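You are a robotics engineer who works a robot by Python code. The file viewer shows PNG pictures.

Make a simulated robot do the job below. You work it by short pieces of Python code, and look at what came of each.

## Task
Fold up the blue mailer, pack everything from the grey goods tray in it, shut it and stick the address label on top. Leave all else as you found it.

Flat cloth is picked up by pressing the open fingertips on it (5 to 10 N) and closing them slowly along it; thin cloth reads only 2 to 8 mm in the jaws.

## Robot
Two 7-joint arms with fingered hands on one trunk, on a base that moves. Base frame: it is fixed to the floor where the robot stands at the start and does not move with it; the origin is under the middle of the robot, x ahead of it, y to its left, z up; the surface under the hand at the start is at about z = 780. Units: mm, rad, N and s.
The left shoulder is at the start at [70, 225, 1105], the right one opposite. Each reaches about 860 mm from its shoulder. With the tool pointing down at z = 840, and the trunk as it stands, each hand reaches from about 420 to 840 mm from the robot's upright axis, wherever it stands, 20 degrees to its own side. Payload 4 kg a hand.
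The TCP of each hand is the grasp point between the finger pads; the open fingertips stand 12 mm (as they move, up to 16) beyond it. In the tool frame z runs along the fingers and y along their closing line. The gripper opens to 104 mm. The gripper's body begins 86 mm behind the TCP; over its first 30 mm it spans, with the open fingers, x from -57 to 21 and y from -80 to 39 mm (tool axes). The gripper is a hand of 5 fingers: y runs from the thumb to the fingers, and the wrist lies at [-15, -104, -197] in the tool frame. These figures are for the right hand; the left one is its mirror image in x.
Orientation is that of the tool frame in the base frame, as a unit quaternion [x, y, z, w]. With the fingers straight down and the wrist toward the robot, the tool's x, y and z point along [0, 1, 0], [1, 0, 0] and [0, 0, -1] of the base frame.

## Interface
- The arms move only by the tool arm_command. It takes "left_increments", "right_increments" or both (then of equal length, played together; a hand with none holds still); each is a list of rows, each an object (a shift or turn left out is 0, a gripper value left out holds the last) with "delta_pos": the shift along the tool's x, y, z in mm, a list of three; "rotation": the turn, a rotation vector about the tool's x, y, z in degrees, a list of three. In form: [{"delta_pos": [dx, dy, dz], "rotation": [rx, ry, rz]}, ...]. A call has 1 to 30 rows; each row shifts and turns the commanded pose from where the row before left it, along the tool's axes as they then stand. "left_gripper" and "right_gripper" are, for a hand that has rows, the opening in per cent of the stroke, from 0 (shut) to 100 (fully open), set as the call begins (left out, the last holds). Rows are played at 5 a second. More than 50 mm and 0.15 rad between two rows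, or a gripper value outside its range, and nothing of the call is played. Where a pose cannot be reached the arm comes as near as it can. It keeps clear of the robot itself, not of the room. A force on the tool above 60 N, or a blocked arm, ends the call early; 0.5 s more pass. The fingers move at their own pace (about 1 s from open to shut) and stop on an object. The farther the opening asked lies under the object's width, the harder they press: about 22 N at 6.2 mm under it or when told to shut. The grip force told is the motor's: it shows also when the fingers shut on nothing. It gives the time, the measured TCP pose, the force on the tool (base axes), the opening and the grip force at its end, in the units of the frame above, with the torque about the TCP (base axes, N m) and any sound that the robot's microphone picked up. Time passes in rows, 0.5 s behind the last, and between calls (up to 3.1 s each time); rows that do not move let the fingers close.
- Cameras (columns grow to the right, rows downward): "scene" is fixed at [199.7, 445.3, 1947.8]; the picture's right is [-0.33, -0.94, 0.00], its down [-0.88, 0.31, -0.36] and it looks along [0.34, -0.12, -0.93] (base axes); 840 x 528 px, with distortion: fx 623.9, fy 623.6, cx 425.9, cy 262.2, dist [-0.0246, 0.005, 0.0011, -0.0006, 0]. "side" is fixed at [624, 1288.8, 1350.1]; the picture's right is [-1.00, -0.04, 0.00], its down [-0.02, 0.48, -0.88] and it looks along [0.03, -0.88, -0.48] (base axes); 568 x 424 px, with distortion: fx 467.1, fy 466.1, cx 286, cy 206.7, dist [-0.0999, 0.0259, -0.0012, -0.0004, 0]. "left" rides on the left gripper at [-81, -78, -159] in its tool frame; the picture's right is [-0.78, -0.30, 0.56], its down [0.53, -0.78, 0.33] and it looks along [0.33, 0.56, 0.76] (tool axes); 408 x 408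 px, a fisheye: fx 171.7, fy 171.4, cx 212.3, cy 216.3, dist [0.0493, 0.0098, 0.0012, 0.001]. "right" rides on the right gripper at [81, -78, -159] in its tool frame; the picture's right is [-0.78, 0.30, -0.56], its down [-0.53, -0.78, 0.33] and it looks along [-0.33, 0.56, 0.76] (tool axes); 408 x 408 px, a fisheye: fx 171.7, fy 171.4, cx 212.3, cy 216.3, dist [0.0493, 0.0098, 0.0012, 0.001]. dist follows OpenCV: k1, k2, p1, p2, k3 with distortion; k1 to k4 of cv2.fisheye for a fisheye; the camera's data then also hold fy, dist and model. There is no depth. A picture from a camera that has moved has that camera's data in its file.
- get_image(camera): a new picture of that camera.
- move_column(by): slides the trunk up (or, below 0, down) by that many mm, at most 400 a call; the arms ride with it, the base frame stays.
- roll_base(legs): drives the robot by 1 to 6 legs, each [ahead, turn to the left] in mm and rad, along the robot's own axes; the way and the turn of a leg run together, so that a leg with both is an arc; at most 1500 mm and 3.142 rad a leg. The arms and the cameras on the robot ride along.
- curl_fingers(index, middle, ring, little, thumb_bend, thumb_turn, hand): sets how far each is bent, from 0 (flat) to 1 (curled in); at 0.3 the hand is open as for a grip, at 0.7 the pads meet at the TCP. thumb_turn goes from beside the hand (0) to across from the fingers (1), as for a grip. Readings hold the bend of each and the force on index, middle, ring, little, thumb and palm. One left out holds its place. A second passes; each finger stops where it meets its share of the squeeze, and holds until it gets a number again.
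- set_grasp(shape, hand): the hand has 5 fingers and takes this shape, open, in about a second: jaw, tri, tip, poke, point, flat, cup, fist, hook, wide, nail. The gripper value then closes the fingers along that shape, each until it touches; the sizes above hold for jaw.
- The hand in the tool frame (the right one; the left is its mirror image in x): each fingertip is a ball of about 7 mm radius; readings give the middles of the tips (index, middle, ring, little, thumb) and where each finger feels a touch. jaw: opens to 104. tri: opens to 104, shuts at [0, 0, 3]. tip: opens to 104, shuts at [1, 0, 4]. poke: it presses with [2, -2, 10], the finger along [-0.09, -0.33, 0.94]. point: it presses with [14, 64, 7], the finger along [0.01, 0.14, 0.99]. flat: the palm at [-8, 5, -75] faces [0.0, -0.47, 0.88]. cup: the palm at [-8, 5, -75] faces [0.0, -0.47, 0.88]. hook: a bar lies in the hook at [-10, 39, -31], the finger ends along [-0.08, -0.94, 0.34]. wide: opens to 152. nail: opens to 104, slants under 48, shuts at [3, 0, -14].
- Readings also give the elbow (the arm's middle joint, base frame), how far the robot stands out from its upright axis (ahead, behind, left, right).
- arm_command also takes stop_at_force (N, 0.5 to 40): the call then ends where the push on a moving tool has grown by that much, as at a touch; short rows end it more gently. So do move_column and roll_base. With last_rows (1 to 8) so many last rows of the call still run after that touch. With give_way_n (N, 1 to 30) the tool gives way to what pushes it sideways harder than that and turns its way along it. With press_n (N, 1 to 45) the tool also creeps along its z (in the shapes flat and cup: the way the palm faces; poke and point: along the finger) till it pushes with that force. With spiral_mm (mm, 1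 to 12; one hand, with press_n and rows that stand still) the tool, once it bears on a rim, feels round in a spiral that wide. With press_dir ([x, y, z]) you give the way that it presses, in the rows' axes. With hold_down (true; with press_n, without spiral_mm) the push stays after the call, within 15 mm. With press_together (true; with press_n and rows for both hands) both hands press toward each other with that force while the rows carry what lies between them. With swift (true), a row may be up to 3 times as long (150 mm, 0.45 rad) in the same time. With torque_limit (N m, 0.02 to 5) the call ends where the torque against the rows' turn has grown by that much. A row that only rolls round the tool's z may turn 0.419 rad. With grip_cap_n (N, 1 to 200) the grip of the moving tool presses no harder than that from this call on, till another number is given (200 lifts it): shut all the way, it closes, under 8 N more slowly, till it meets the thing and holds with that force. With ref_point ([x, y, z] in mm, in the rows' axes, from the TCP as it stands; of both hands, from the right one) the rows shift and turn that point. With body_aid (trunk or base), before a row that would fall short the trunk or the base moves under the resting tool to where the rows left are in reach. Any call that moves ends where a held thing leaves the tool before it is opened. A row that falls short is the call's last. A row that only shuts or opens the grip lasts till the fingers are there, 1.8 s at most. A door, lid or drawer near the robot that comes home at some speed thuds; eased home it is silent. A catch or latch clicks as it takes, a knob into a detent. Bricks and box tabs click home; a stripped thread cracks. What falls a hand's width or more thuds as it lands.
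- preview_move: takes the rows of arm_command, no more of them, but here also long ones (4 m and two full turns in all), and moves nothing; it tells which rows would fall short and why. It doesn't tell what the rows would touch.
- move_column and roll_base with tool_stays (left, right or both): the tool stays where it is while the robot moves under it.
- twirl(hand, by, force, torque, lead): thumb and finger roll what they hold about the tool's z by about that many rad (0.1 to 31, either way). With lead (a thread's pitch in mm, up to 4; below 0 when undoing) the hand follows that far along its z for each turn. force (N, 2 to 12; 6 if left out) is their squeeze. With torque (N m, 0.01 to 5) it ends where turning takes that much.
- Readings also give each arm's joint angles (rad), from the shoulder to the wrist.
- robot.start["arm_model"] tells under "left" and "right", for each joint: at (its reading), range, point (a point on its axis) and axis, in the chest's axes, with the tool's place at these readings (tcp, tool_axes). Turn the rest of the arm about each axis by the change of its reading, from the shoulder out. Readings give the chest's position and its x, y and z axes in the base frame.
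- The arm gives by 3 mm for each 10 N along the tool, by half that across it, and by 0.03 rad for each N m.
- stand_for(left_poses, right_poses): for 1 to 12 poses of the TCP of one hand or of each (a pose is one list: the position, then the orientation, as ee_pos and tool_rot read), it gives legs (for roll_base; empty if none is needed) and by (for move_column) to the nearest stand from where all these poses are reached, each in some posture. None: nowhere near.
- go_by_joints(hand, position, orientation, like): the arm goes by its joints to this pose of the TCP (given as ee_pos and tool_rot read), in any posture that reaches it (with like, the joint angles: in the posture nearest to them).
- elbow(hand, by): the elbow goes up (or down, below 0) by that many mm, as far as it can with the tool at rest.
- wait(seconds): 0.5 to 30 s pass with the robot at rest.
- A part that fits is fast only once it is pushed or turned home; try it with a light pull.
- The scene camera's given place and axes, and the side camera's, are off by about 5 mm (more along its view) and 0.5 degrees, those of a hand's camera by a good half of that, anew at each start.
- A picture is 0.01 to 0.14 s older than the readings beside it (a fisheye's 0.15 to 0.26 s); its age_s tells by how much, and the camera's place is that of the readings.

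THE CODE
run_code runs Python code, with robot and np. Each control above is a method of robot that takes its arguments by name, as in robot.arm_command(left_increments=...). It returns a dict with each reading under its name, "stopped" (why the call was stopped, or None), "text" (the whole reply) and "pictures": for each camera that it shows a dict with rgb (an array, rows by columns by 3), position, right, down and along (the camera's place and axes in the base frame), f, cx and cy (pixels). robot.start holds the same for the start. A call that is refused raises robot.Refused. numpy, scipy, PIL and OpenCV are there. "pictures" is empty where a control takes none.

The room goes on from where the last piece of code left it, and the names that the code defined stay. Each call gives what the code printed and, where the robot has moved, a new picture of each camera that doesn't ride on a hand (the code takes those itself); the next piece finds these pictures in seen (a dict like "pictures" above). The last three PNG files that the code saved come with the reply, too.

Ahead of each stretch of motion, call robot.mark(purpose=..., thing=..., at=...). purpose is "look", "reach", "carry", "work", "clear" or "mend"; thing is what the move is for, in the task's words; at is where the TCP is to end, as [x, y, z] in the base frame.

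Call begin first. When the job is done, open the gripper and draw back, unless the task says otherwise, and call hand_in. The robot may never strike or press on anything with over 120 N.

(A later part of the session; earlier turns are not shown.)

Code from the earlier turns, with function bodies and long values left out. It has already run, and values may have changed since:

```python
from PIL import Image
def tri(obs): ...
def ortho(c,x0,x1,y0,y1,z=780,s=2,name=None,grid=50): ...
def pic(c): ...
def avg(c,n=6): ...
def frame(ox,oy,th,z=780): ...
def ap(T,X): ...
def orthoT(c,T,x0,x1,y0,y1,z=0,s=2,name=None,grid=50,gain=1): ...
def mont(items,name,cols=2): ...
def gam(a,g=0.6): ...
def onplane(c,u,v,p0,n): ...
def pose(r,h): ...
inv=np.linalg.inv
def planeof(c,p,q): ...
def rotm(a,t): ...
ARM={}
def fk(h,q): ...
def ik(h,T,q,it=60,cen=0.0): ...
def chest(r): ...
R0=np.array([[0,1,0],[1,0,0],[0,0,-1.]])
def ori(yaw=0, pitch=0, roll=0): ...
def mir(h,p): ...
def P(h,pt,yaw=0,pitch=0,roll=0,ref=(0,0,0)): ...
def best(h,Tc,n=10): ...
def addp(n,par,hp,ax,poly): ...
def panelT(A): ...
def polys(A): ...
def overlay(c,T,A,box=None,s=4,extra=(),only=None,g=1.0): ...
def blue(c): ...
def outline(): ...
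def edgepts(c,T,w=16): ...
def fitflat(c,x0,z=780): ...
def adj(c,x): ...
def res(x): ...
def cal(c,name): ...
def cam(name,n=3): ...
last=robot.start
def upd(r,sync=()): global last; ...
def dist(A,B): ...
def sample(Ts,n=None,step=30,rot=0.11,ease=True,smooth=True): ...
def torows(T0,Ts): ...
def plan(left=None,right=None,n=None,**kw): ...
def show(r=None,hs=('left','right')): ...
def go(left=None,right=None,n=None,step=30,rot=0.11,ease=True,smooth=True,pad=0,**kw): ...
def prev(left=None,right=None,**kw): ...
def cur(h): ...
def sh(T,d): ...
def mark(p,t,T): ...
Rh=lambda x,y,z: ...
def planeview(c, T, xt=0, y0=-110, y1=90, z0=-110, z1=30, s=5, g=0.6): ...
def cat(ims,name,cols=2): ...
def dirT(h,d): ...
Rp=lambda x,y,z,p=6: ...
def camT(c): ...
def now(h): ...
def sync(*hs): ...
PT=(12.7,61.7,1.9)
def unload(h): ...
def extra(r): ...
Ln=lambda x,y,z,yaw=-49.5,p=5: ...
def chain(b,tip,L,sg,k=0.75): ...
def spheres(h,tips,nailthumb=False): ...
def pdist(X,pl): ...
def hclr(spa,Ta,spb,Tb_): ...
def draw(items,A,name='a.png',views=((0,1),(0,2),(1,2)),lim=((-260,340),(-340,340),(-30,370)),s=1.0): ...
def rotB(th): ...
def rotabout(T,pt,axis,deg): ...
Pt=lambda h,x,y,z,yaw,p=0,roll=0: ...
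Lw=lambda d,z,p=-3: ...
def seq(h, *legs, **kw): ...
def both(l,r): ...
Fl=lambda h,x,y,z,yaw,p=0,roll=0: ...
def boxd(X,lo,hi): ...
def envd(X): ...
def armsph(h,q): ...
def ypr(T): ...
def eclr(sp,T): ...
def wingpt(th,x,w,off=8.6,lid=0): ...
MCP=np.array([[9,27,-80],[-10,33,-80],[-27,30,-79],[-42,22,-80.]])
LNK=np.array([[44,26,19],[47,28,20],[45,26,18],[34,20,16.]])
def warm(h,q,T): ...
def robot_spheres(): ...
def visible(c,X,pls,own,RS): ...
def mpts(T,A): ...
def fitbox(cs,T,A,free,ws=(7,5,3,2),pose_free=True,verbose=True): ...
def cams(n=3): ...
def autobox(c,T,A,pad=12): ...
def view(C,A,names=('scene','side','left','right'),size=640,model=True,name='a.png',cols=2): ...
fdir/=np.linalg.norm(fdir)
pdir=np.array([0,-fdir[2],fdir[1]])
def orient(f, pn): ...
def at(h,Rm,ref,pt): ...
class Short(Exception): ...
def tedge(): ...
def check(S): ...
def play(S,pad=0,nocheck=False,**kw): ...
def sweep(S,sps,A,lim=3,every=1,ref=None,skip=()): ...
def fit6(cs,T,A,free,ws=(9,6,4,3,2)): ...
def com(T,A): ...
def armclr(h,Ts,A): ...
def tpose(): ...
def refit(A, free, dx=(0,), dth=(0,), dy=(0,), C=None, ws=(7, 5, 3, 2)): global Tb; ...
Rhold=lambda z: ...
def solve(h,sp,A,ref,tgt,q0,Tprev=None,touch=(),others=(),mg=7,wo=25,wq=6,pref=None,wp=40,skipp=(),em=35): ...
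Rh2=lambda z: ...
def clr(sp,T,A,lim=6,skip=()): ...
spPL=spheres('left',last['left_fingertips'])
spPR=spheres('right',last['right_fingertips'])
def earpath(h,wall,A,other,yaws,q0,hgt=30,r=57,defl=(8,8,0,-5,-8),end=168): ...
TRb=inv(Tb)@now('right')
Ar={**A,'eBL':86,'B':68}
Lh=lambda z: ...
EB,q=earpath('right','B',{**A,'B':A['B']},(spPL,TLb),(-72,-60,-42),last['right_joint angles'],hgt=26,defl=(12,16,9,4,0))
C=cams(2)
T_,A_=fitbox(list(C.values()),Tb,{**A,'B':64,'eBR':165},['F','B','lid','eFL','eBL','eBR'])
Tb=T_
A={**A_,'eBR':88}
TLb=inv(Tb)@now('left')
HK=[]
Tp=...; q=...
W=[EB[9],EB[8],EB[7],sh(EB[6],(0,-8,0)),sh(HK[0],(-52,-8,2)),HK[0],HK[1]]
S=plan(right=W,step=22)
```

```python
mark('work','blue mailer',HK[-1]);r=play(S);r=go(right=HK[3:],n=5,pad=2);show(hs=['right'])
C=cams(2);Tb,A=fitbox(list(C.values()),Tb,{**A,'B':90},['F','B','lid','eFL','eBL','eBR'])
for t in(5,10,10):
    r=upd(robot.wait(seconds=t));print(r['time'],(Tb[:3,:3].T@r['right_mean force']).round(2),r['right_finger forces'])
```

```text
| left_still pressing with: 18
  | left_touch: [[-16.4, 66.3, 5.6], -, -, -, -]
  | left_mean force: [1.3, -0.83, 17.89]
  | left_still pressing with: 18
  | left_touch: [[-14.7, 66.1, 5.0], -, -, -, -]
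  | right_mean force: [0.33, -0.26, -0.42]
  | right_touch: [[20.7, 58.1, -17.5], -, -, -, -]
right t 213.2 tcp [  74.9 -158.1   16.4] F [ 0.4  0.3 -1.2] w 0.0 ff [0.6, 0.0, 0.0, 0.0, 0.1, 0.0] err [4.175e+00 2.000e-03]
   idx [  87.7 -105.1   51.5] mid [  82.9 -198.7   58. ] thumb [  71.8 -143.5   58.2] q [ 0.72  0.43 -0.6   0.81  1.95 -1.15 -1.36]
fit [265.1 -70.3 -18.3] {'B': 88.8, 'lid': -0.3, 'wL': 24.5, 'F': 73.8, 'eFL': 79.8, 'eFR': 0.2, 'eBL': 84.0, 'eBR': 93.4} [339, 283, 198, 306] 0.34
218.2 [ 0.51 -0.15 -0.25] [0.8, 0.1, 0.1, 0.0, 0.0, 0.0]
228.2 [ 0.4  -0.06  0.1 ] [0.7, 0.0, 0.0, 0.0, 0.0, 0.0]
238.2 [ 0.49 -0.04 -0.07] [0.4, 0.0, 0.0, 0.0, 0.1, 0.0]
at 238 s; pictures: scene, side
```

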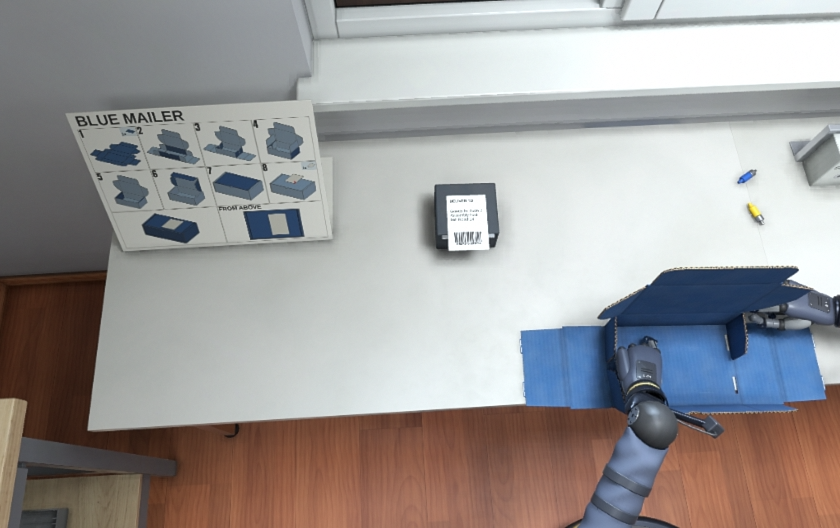

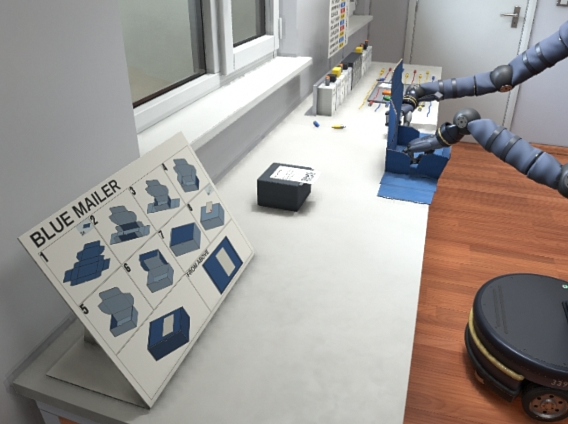

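```python
sync('right');TLb=inv(Tb)@now('left')
EF,q=earpath('right','F',{**A,'B':80},(spPL,TLb),(-45,-65,-92),last['right_joint angles'],hgt=24,defl=(10,14,8,3,0))
W=[HK[4],sh(HK[3],(4,-6,0)),sh(HK[3],(2,-42,0)),Pt('right',20,-200,45,62,12),Pt('right',-70,-216,32,50,4),Pt('right',-106,-208,22,45,0),EF[0]]
S=plan(right=W,step=26);sweep({'right':S['right'][4:]},{'right':spPR},{**A,'B':80},lim=2)
mark('reach','blue mailer',EF[0]);r=play(S);sync('right');show(hs=['right'])
C=cams();Tb,A=fitbox(list(C.values()),Tb,{**A,'B':81},['F','B','lid','eFL','eBL','eBR']);view(C,A,('scene','left','right'),size=450,cols=3)
```

```text
-14 [45. -0. -0.] [-105. -171.   18.] [ 0.2  1.1 -0.8  2.2  0.7 -0.8  0.2] {} 57 182
0 [44.  7. -4.] [ -93. -175.   22.] [ 0.1  1.1 -0.7  2.2  0.6 -0.7  0.3] {'idx1/eFR': 2.7} 48 187
72 [65.  0.  0.] [ -30. -144.   32.] [ 0.6  0.9 -0.9  1.8  1.3 -0.9 -0.5] {} 26 177
168 [91.  0.  0.] [-68. -64.  42.] [ 0.8  0.7 -1.   1.6  1.4 -1.1 -0.8] {} 39 98
  | left_still pressing with: 18
  | left_touch: [[-15.1, 65.4, 4.2], -, -, -, -]
right t 242.0 tcp [-140.4 -225.3   20.2] F [0.5 0.2 0.1] w 0.0 ff [0.0, 0.1, 0.1, 0.0, 0.0, 0.0] err [1.225 0.002]
   idx [-105.5 -170.5   20.3] mid [-138.8 -237.2   77.6] thumb [-131.5 -190.7   46.6] q [ 0.15  1.03 -0.69  2.17  0.76 -0.87  0.16]
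fit [265.6 -70.7 -18.3] {'B': 80.1, 'lid': -0.5, 'wL': 24.5, 'F': 73.3, 'eFL': 79.4, 'eFR': 0.2, 'eBL': 84.2, 'eBR': 93.0} [372, 286, 198, 275] 0.28
at 242 s; pictures: scene, side, a.png
```

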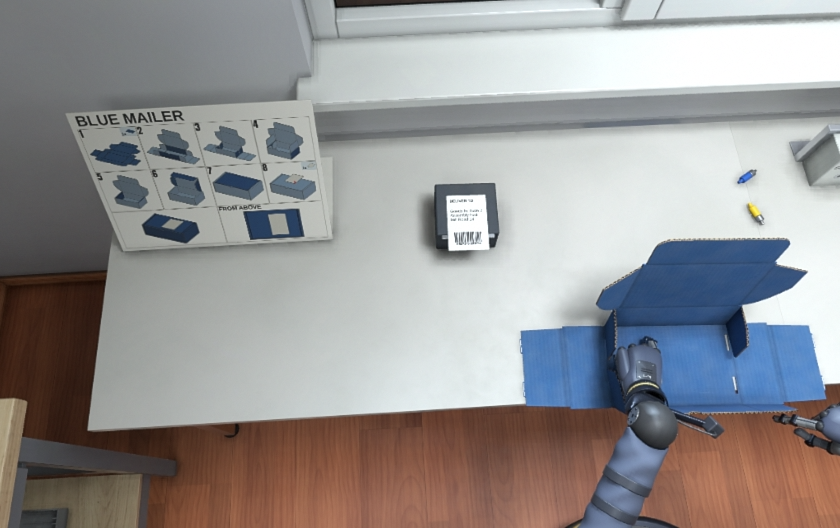

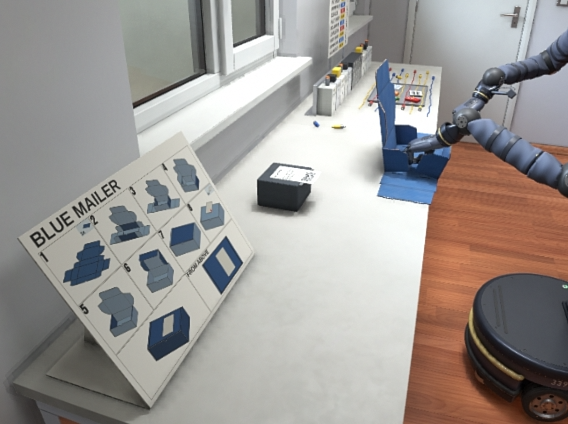

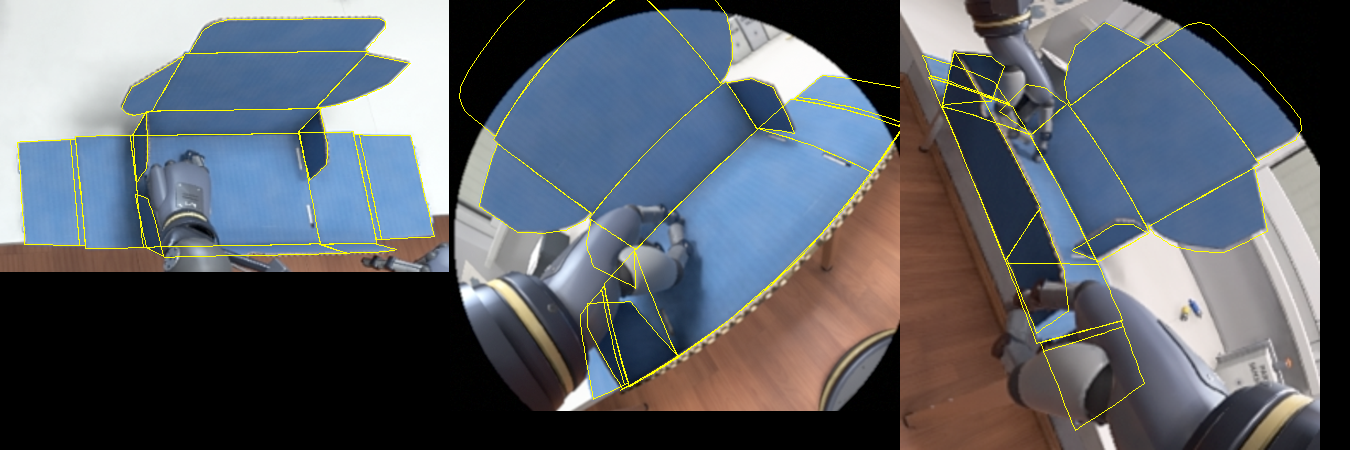

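```python
mark('work','blue mailer',EF[-1]);r=go(right=EF[1:],step=15,pad=3);show()
C=cams(2);T_,A_=fitbox(list(C.values()),Tb,{**A,'F':74,'eFR':165},['F','B','lid','eFL','eBL','eBR','eFR']);view(C,A_,('scene','left','right'),size=450,cols=3)
Tb=T_;print(tpose(),tedge())
```

```text
| left_mean force: [0.75, -0.62, 18.26]
  | left_still pressing with: 18
  | left_touch: [[-15.6, 65.8, 5.2], -, -, -, -]
  | right_mean force: [0.27, -0.47, -0.27]
  | right_touch: [[18.5, 67.9, 4.6], -, -, -, -]
left t 246.2 tcp [-11.1  70.   -0.1] F [ 0.9  0.5 18.6] w 0.0 ff [18.2, 0.1, 0.0, 0.0, 0.0, 0.0] err [5.722 0.006]
   idx [46.1 41.1  7.2] mid [-21.5  82.6  56.4] thumb [12.3 46.7 31. ] q [ 0.24  0.24 -0.49  1.76  0.16 -1.12  0.27]
right t 246.2 tcp [ -52.8 -125.    44.3] F [ 0.8 -0.2 -0.1] w 95.8 ff [0.5, 0.0, 0.0, 0.1, 0.1, 0.1] err [1.511 0.002]
   idx [-68.2 -61.9  44.5] mid [ -43.  -132.2  101.7] thumb [-71.6 -94.7  70.8] q [ 0.72  0.63 -0.92  1.63  1.4  -1.21 -0.86]
fit [265.2 -71.1 -18.2] {'B': 79.8, 'lid': -0.3, 'wL': 24.5, 'F': 70.9, 'eFL': 78.7, 'eFR': 165.5, 'eBL': 83.7, 'eBR': 93.4} [350, 290, 177, 209] 0.28
(array([58., 24.]), -3.1) [-43. -52. -58. -65. -73.]
at 246 s; pictures: scene, side, a.png
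```

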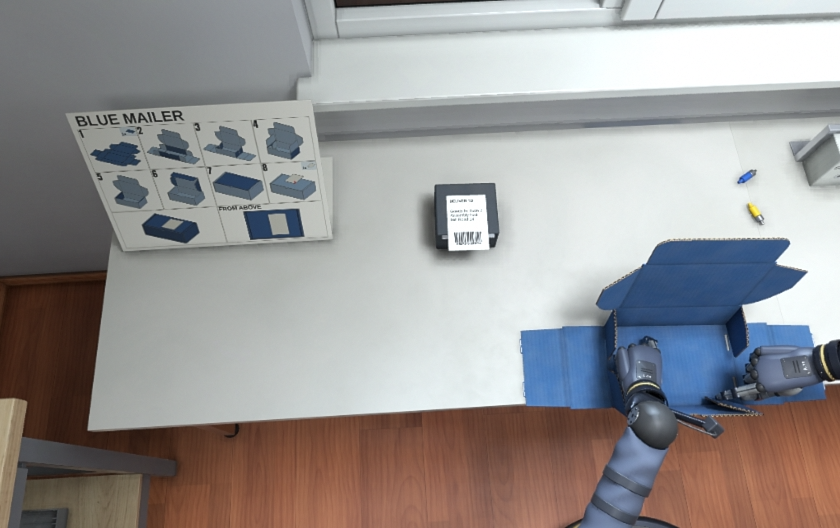

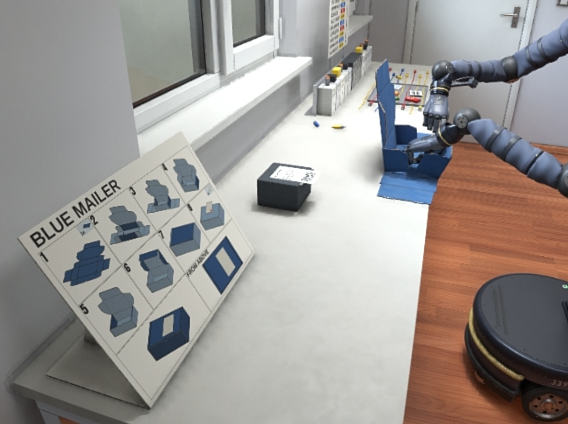

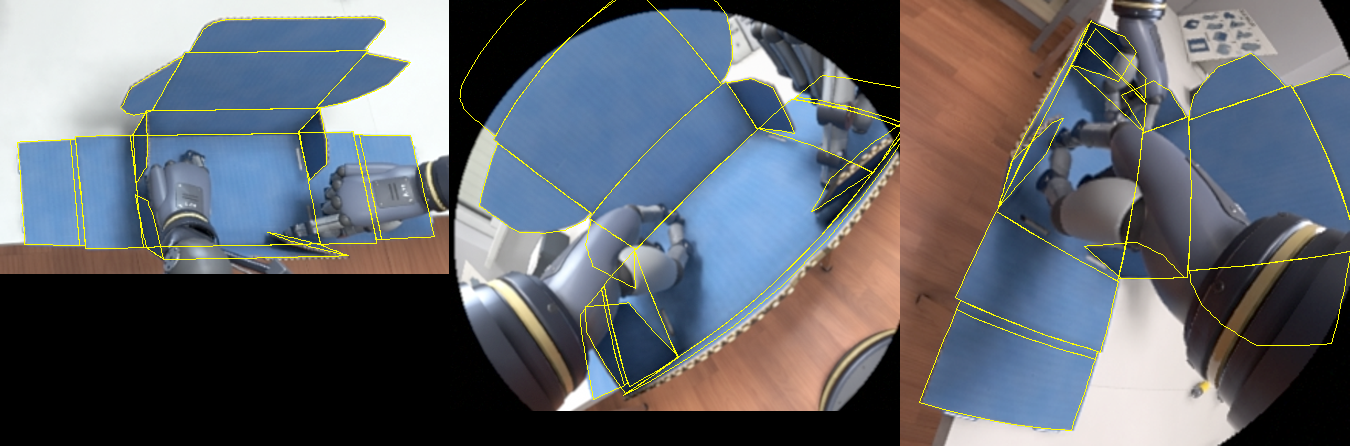

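```python
A={**A_,'eFR':88};TLb=inv(Tb)@now('left')
def fpt(th,y,off=8.6,r=55): return ap(panelT({'F':th})['F'],[-77.5-r,y,1.4-off])
Nf=[Pt('right',*fpt(71,-98,17),38,8)]+[Pt('right',*fpt(t,-98),38,8) for t in(80,91)]
W=[EF[9],EF[8],EF[7],sh(EF[6],(0,-8,4)),Pt('right',-75,-160,48,55,4),Pt('right',-114,-138,48,44,8),Nf[0]]
S=plan(right=W,step=22);sweep({'right':S['right'][4:]},{'right':spPR},A,lim=2);print([hclr(spPR,T,spPL,TLb)[0] for T in Nf],clr(spPL,TLb,{**A,'F':91},4))
mark('work','blue mailer',Nf[-1]);r=play(S);r=go(right=Nf[1:],n=5,pad=1);r=upd(robot.wait(seconds=12));show(hs=['right'])
C=cams(2);Tb,A=fitbox(list(C.values()),Tb,{**A,'F':90},['F','B','lid','eFL','eBL','eBR','eFR'])
```

```text
0 ('right', [-31.0, -190.0, 40.0], {'idx2/eFR': 0.4, 'idx3/eFR': -2.5}, (32, 'idx3'))
[109, 108, 109] {'idx3/base': -4.1}
  | left_still pressing with: 18
  | left_touch: [[-14.8, 64.8, 4.8], -, -, -, -]
  | left_still pressing with: 18
  | left_touch: [[-16.0, 65.1, 5.7], -, -, -, -]
  | right_touch: [[11.0, 67.3, 5.6], -, -, -, -]
right t 263.1 tcp [-125.6 -146.5   52.8] F [-1.2 -0.8  0.5] w 0.1 ff [1.1, 0.0, 0.1, 0.0, 0.1, 0.1] err [3.045e+00 3.000e-03]
   idx [-86.1 -97.2  60.8] mid [-131.6 -163.4  108.6] thumb [-115.5 -115.7   83.2] q [ 0.17  0.79 -0.7   2.25  0.44 -1.02  0.39]
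fit [265.1 -70.5 -18.3] {'B': 79.7, 'lid': -0.1, 'wL': 24.5, 'F': 91.7, 'eFL': 79.6, 'eFR': 86.2, 'eBL': 84.1, 'eBR': 92.9} [368, 308, 197, 264] 0.28
at 263 s; pictures: scene, side
```

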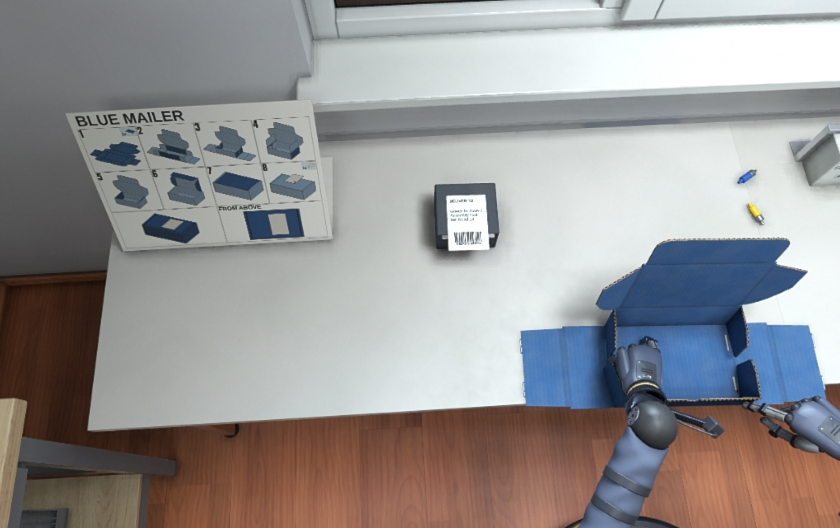

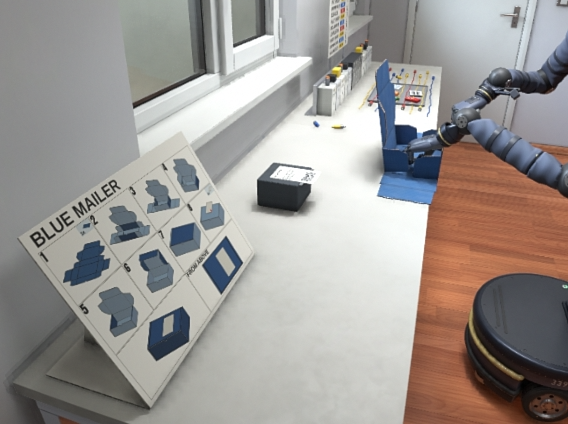

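```python
import inspect
C=cams()
print(C.keys())
for k in C: Image.fromarray(np.asarray(C[k]['rgb']).astype(np.uint8)).save(k+'.png')
ims=[Image.fromarray(gam(np.asarray(C[k]['rgb']).astype(np.uint8),0.8)) for k in C]
ims[0].resize((1260,792)).save('a.png')
cat([ims[1].resize((852,636)),ims[2].resize((636,636)),ims[3].resize((636,636))],'b.png',3)
show()
```

```text
dict_keys(['scene', 'side', 'left', 'right'])
left t 263.1 tcp [-10.8  70.   -0.1] F [ 1.  -0.2 17.6] w 0.0 ff [18.1, 0.0, 0.0, 0.0, 0.0, 0.1] err [5.543 0.006]
   idx [46.5 41.1  7.2] mid [-21.2  82.6  56.4] thumb [12.6 46.7 31. ] q [ 0.24  0.24 -0.49  1.76  0.16 -1.13  0.27]
right t 263.1 tcp [-125.1 -147.2   52.8] F [-1.2 -0.8  0.5] w 0.1 ff [1.1, 0.0, 0.1, 0.0, 0.1, 0.1] err [3.045e+00 3.000e-03]
   idx [-85.6 -97.8  60.8] mid [-131.  -164.2  108.6] thumb [-115.  -116.4   83.2] q [ 0.17  0.79 -0.7   2.25  0.44 -1.02  0.39]
at 263 s; pictures: left.png, right.png, a.png
```

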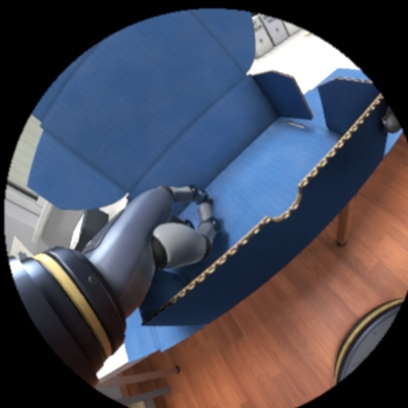

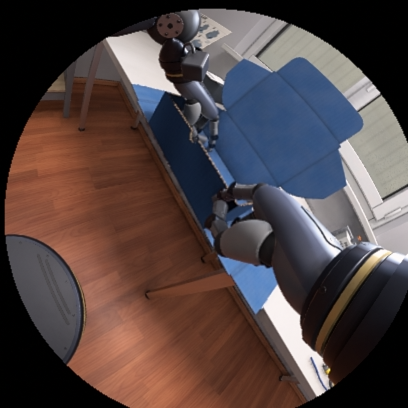

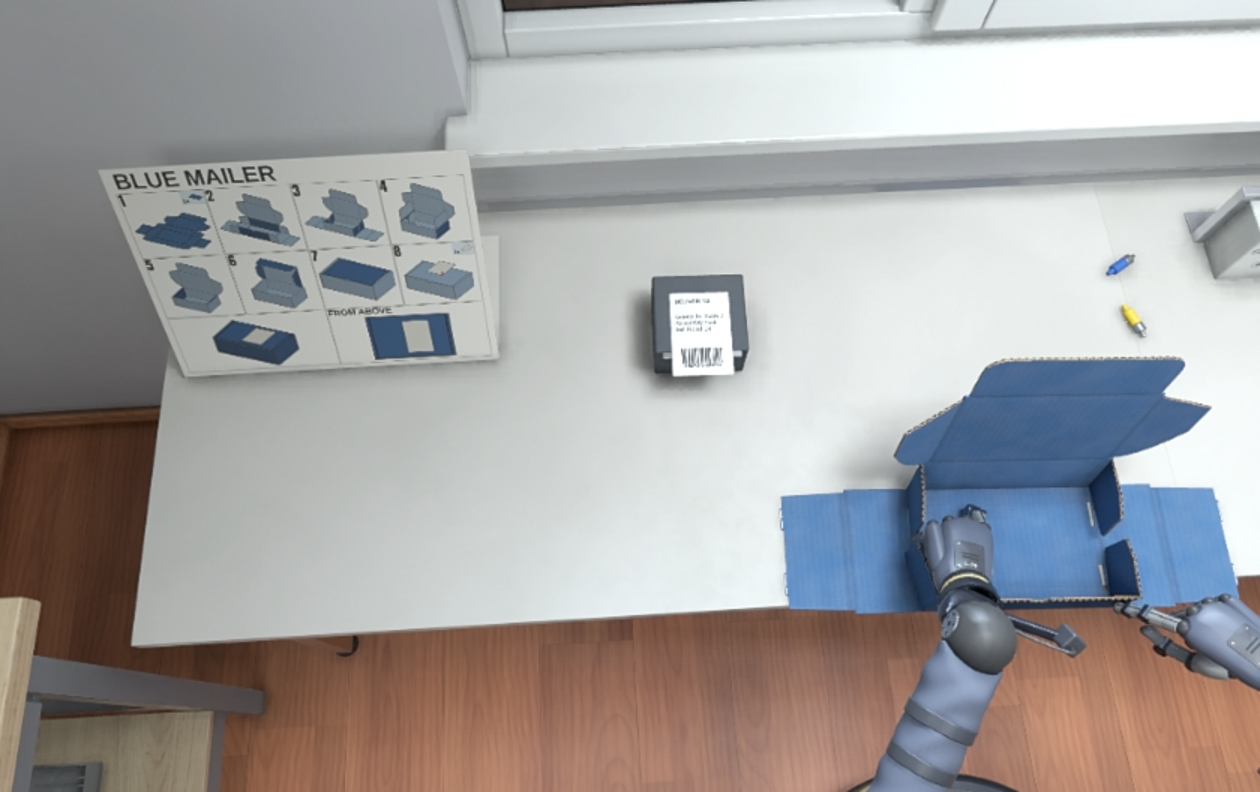

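```python
view(C,A,size=700)
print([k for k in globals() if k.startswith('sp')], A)
print(MCP,LNK,fdir,pdir,R0)
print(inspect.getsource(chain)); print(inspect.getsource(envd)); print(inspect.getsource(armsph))
print({k:v for k,v in last.items() if k not in('text','pictures')})
```

```text
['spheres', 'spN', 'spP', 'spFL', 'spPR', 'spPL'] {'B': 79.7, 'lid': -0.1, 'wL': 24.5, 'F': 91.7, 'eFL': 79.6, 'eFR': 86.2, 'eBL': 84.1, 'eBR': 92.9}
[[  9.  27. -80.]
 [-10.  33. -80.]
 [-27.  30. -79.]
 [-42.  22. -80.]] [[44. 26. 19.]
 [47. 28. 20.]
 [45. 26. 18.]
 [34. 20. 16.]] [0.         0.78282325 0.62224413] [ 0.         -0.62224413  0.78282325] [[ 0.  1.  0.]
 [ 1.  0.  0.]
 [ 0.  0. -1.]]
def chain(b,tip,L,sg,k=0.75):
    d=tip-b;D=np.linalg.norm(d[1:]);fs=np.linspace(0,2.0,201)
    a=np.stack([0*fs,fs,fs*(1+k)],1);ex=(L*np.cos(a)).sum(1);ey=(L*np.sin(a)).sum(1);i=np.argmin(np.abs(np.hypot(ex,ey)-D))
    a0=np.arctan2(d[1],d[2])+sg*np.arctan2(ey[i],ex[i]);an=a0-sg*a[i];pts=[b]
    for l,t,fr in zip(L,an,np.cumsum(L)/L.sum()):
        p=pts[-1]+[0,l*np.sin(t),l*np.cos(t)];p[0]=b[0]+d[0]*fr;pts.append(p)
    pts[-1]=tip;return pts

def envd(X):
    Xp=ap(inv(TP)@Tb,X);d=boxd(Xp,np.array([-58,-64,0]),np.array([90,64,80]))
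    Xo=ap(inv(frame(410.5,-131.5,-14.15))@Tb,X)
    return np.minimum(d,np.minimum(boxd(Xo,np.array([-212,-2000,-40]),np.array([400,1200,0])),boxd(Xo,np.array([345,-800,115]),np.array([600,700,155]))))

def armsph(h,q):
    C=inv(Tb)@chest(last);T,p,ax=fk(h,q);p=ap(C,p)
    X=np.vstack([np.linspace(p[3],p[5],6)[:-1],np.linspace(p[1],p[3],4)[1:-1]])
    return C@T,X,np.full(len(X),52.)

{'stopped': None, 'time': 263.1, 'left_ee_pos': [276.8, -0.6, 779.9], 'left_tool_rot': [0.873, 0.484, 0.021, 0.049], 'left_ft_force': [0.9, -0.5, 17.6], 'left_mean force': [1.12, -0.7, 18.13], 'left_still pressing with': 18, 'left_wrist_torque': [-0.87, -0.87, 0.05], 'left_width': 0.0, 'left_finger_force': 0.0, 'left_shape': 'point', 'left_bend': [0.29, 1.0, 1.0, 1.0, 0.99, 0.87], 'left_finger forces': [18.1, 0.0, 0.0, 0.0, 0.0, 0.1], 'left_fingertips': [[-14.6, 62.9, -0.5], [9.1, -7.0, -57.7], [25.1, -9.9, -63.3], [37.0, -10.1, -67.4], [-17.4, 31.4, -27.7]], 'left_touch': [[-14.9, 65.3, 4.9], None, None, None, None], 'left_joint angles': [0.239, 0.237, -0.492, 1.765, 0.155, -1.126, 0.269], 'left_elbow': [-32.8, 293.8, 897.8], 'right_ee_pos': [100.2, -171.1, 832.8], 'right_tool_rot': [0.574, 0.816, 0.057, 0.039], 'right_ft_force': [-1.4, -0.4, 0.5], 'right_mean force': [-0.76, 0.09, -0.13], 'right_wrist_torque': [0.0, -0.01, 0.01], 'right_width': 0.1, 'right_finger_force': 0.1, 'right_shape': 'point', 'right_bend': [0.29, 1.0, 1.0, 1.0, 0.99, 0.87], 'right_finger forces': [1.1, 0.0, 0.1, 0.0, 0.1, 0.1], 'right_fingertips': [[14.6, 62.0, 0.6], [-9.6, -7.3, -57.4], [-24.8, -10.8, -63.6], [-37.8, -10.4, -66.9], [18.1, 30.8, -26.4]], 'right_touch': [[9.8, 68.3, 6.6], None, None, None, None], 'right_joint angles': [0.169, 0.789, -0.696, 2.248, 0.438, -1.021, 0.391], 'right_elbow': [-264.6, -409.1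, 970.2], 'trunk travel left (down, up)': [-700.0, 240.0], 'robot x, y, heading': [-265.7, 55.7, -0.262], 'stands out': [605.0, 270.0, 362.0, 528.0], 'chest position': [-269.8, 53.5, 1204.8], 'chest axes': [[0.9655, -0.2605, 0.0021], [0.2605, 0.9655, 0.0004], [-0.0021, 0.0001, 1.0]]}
at 263 s; pictures: a.png
```

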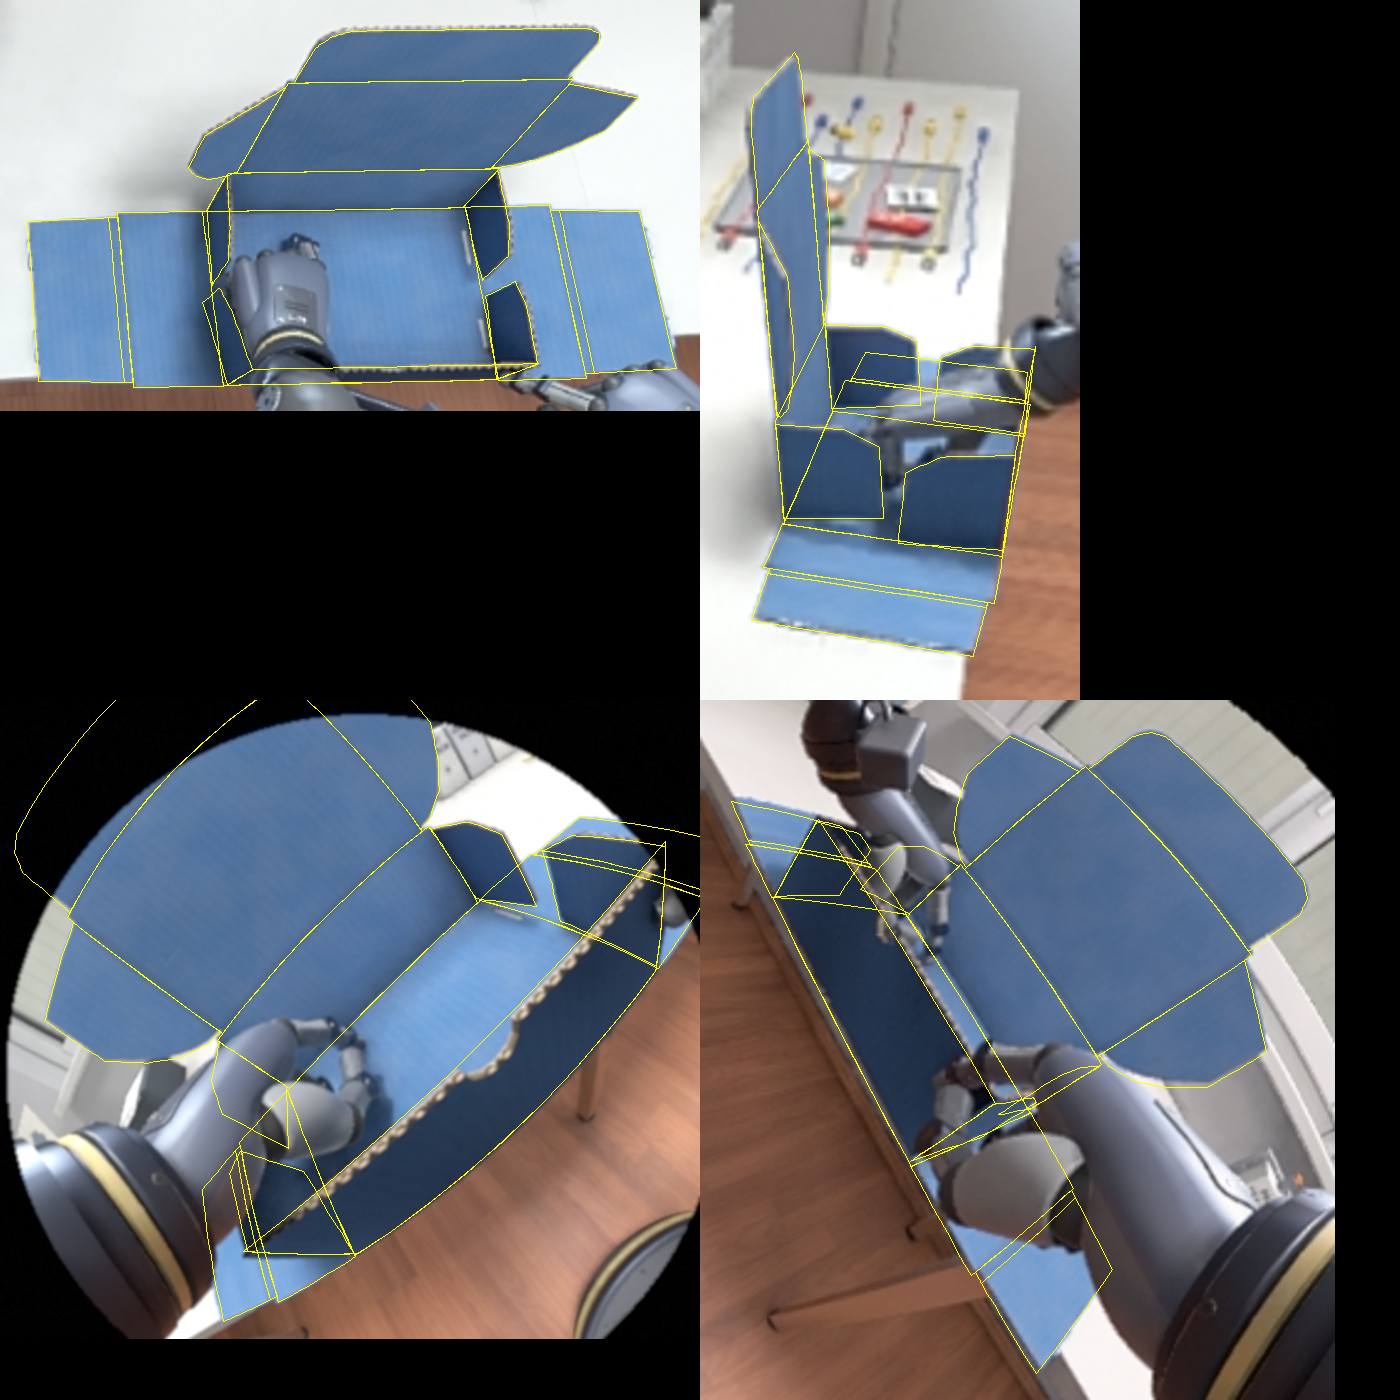

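```python
def jaw(h,w):
    y=7+w/2;zz=3.5+5*np.sin(np.pi*min(w,104)/104)
    t=np.array([[6,y,zz],[-11,y,zz+.5],[-27.5,y+1,zz-3.5],[-42.5,y+1,zz-18],[0,-y-1,zz-1]])
    return spheres(h,mir(h,t))
def thumbref(w): return (0,-8-w/2,2.5+5*np.sin(np.pi*min(w,104)/104))
def flapA(sd,phi,psi,A0=None):
    return {**(A0 or A),'o'+sd:phi,'s'+sd:psi/2,'i'+sd:psi/2}
def flappt(sd,phi,psi,x,s,n=0,pan='i'):
    # point of the side flap at flat coordinate s, n mm off its mid-plane toward the (former) underside
    return ap(panelT(flapA(sd,phi,psi))[pan+sd],[x,s*(1 if sd=='L' else -1),1.4-n])
A2={**A,'F':85}
w=40;spJ=jaw('right',w);th=thumbref(w)
Tpre=P('right',(-78,-318,5),72,38,0,th)
Tin=P('right',(-62,-268,-14),75,42,0,th)
print('tedge',tedge())
for nm,T in(('pre',Tpre),('in',Tin)):print(nm,T[:3,3].round(),clr(spJ,T,A2,12),eclr(spJ,T))
LIFT=[(0,-62,268,75,42),(15,-60,266,76,40),(35,-52,263,80,30),(60,-42,261,86,12),(86,-35,260,90,-8)]
TL=[P('right',flappt('R',ph,0,x,s,8.4),yw,p,0,th) for ph,x,s,yw,p in LIFT]
for (ph,*_),T in zip(LIFT,TL):print(ph,T[:3,3].round(),clr(spJ,T,flapA('R',ph,0,A2),8),eclr(spJ,T),hclr(spJ,T,spPL,cur('left')))
sp0=jaw('right',2)
BRK=[(86,0,-10),(80,20,-16),(65,50,-20),(48,80,-22),(35,105,-22)]
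TB=[P('right',flappt('R',ph,ps,-35,260),90,p,0,(0,0,3.5)) for ph,ps,p in BRK]
for (ph,ps,p),T in zip(BRK,TB):print(ph,ps,T[:3,3].round(),clr(sp0,T,flapA('R',ph,ps,A2),8),eclr(sp0,T),hclr(sp0,T,spPL,cur('left')))
Tsh=P('right',(-135,-290,55),60,22)
S=plan(right=[Tsh,Tpre,Tin]+TL+TB);print(len(S['right']),check(S))
q=np.array(last['right_joint angles'])
for T in [Tsh,Tpre,Tin]+TL+TB:
    q=warm('right',q,T);print(q.round(2))
print(ARM['right']['rng'].T)
draw([(spJ,Tin),(spPL,cur('left'))],A2,'a.png',lim=((-300,200),(-560,220),(-60,370)))
draw([(sp0,TB[-1]),(spPL,cur('left'))],flapA('R',35,105,A2),'b.png',lim=((-300,200),(-400,220),(-60,370)))
```

```text
tedge [-42. -51. -58. -65. -73.]
pre [ -73. -301.   28.] {} (35, 'ring3')
in [ -58. -253.   10.] {'mid3/iR': 11.9, 'th2/iR': -5.9, 'th3/iR': -6.1} (15, 'mid3')
0 [ -58. -253.   17.] {'th2/iR': 0.4, 'th3/iR': -6.6} (18, 'th3') (253, 'idx2', 'cam')
15 [ -56. -247.   54.] {'th2/iR': -2.4, 'th3/iR': -7.7} (31, 'th3') (234, 'idx3', 'cam')
35 [ -48. -222.   96.] {'th2/iR': -5.2, 'th3/iR': -7.9} (70, 'th3') (200, 'idx2', 'cam')
60 [ -40. -172.  131.] {'th2/iR': -6.4, 'th3/iR': -5.9} (111, 'th3') (149, 'idx2', 'cam')
86 [ -35. -110.  143.] {'th2/iR': -5.6, 'th3/iR': -4.6} (123, 'mid3') (93, 'idx1', 'cam')
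86 0 [ -35. -130.  144.] {'idx3/iR': -0.7, 'mid3/iR': -0.8, 'ring3/iR': 1.1, 'lit3/iR': 4.6, 'th2/iR': 1.1, 'th3/iR': 0.2} (131, 'mid3') (110, 'idx1', 'cam')
80 20 [ -35. -124.  142.] {'idx3/iR': -0.5, 'mid3/iR': -0.5, 'ring3/iR': 0.9, 'lit3/iR': 2.4, 'th2/iR': 3.9, 'th3/iR': 0.5} (128, 'mid3') (101, 'idx1', 'cam')
65 50 [ -35. -130.  131.] {'idx3/iR': -0.4, 'mid3/iR': -0.4, 'ring3/iR': 0.3, 'lit3/iR': -1.0, 'th2/iR': 7.9, 'th3/iR': 0.6} (118, 'mid3') (97, 'palm', 'cam')
48 80 [ -35. -140.  112.] {'idx2/iR': 4.8, 'idx3/iR': -0.6, 'mid3/iR': -0.5, 'ring3/iR': -0.6, 'lit2/iR': 6.9, 'lit3/iR': -4.6, 'th3/iR': 0.4} (98, 'mid3') (97, 'palm', 'cam')
35 105 [ -35. -143.   91.] {'idx3/eFR': 7.2, 'mid2/eFR': 7.5, 'mid3/eFR': 6.5, 'idx2/iR': 0.5, 'idx3/iR': -1.2, 'mid2/iR': 5.9, 'mid3/iR': -1.0, 'ring2/iR': 4.4, 'ring3/iR': -2.0, 'lit2/iR': 5.4, 'lit3/iR': -8.0, 'th3/iR': -0.1} (77, 'mid3') (98, 'palm', 'cam')
28 (True, 'every row is in reach')
[-0.07  1.38 -0.57  1.98  2.4  -0.36 -1.52]
[ 0.15  0.99 -0.52  1.41  2.5  -1.01 -1.85]
[ 0.24  0.84 -0.57  1.3   2.46 -1.06 -1.88]
[ 0.24  0.86 -0.57  1.33  2.46 -1.05 -1.86]
[ 0.27  0.93 -0.59  1.46  2.44 -0.99 -1.74]
[ 0.5   1.   -0.75  1.61  2.23 -0.92 -1.43]
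[ 0.88  0.91 -1.01  1.72  1.83 -1.03 -0.94]
[ 1.15  0.64 -1.22  1.67  1.52 -1.27 -0.58]
[ 1.16  0.67 -1.22  1.69  1.53 -1.3  -0.6 ]
[ 1.21  0.61 -1.27  1.67  1.47 -1.36 -0.53]
[ 1.22  0.59 -1.31  1.65  1.43 -1.4  -0.51]
[ 1.2   0.59 -1.33  1.64  1.4  -1.39 -0.52]
[ 1.17  0.59 -1.35  1.62  1.37 -1.35 -0.54]
[[-1.15192 -0.40143 -2.56563  0.03491 -2.86234 -2.00713 -3.00197]
 [ 2.96706  2.56563  2.56563  2.51327  2.86234  2.00713  3.00197]]
at 263 s; pictures: scene, side, b.png
```

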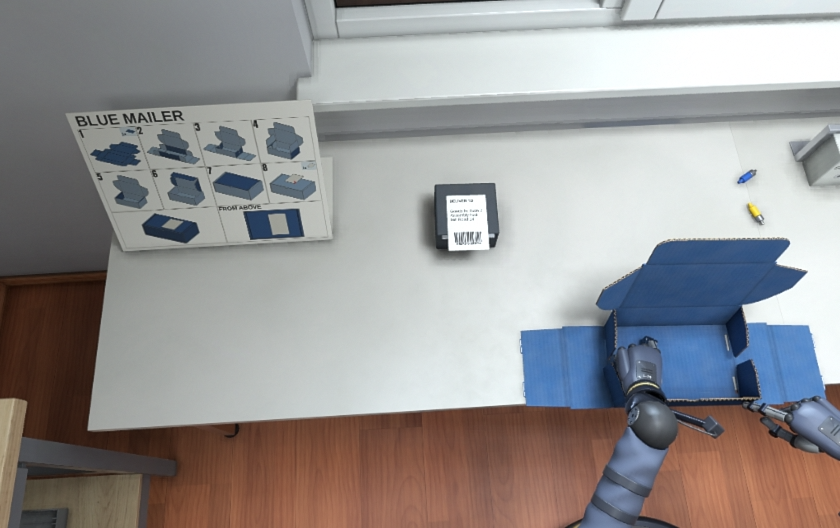

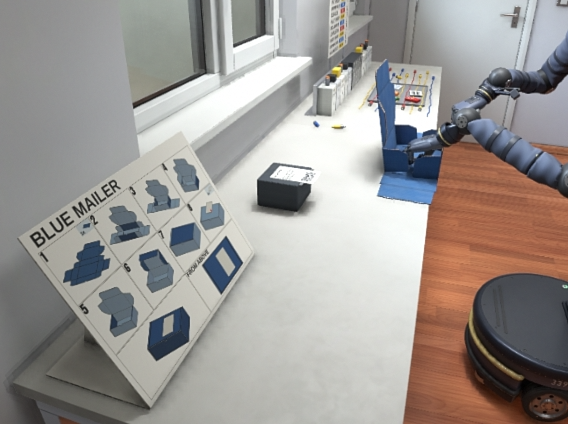

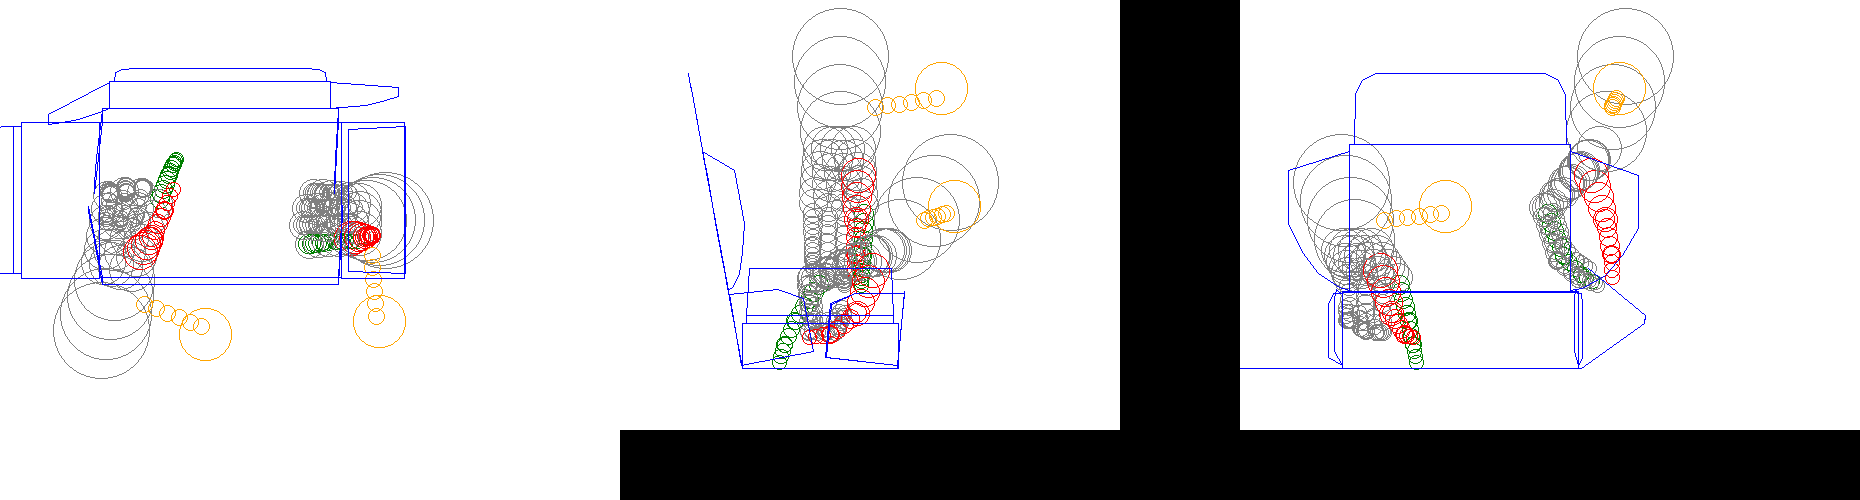

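```python
q0=np.array(last['right_joint angles'])
lo,hi=ARM['right']['rng'].T
Cb=inv(Tb)@chest(last)
for yw in (20,35,50,65,75):
    for p in (45,55,65,75):
        T=P('right',(-59,-267,-12),yw,p,0,th)
        q=q0
        for Ti in sample([cur('right'),P('right',(-135,-290,55),yw*.8,p*.6),T],12):q=warm('right',q,Ti)
        e=ik('right',inv(Cb)@T,q,5)[1]
        _,X,r=armsph('right',q)
        print(yw,p,round(e,1),q.round(2),clr(spJ,T,A2,3),eclr(spJ,T),'arm',round((envd(X)-r).min()))
```

```text
20 45 0.0 [-0.33  0.53 -0.16  1.84 -0.29  0.03  0.73] {'th2/iR': -4.0, 'th3/iR': -7.5} (15, 'th3') arm 231
20 55 0.0 [-0.36  0.36 -0.04  1.73 -0.35  0.32  0.66] {'th2/iR': -3.0, 'th3/iR': -5.2} (15, 'th3') arm 235
20 65 0.0 [-0.34  0.24  0.05  1.6  -0.34  0.61  0.58] {'th2/iR': -0.6, 'th3/iR': -2.4} (15, 'th3') arm 234
20 75 0.0 [-0.29  0.17  0.1   1.43 -0.31  0.89  0.51] {'th2/iR': 2.5, 'th3/iR': 0.5} (15, 'th3') arm 229
35 45 0.0 [-0.19  0.83 -0.39  1.73  0.04  0.25  0.62] {'th2/iR': -5.2, 'th3/iR': -7.5} (15, 'th3') arm 208
35 55 0.0 [-0.24  0.7  -0.28  1.62 -0.03  0.49  0.59] {'th2/iR': -5.1, 'th3/iR': -5.3} (15, 'th3') arm 208
35 65 0.0 [-0.23  0.58 -0.22  1.48 -0.07  0.75  0.56] {'th2/iR': -2.9, 'th3/iR': -2.7} (15, 'th3') arm 206
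35 75 0.0 [-0.19  0.48 -0.19  1.31 -0.07  1.01  0.53] {'th2/iR': 0.4, 'th3/iR': 0.1} (15, 'th3') arm 201
50 45 0.0 [ 0.14  1.03 -0.81  1.58  0.15  0.52  0.65] {'th2/iR': -6.0, 'th3/iR': -7.5} (15, 'th3') arm 175
50 55 0.0 [ 0.03  0.91 -0.65  1.46  0.1   0.74  0.63] {'th2/iR': -7.9, 'th3/iR': -6.9} (15, 'th3') arm 170
50 65 0.0 [ 0.    0.79 -0.56  1.31  0.07  0.97  0.61] {'th2/iR': -5.2, 'th3/iR': -4.2} (15, 'th3') arm 165
50 75 0.0 [ 0.03  0.67 -0.51  1.13  0.05  1.22  0.6 ] {'th2/iR': -1.3, 'th3/iR': -0.3} (15, 'th3') arm 159
65 45 0.0 [ 0.7   1.07 -1.49  1.4   0.28  0.82  0.65] {'th2/iR': -5.6, 'th3/iR': -7.5} (15, 'th3') arm 139
65 55 0.0 [ 0.47  0.99 -1.21  1.26  0.21  1.02  0.66] {'th2/iR': -5.9, 'th3/iR': -5.3} (15, 'th3') arm 126
65 65 0.0 [ 0.32  0.85 -0.95  1.09  0.11  1.24  0.7 ] {'th2/iR': -3.4, 'th3/iR': -2.8} (15, 'th3') arm 116
65 75 0.0 [ 0.31  0.71 -0.84  0.87  0.08  1.48  0.71] {'th2/iR': -0.0, 'th3/iR': 0.0} (15, 'th3') arm 108
75 45 0.0 [ 0.24  0.82 -0.55  1.26  2.49 -1.11 -1.92] {'th2/iR': -5.1, 'th3/iR': -7.5} (15, 'th3') arm 114
75 55 0.0 [ 0.85  0.93 -1.76  1.1   0.39  1.25  0.61] {'th2/iR': -4.6, 'th3/iR': -5.3} (15, 'th3') arm 95
75 65 0.0 [ 0.65  0.83 -1.48  0.9   0.32  1.46  0.66] {'th2/iR': -2.1, 'th3/iR': -2.7} (15, 'th3') arm 79
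75 75 0.0 [ 0.57  0.67 -1.31  0.62  0.29  1.72  0.71] {'th2/iR': 1.2, 'th3/iR': 0.1} (14, 'palm') arm 68
at 263 s; pictures: none, as the robot has not moved
```

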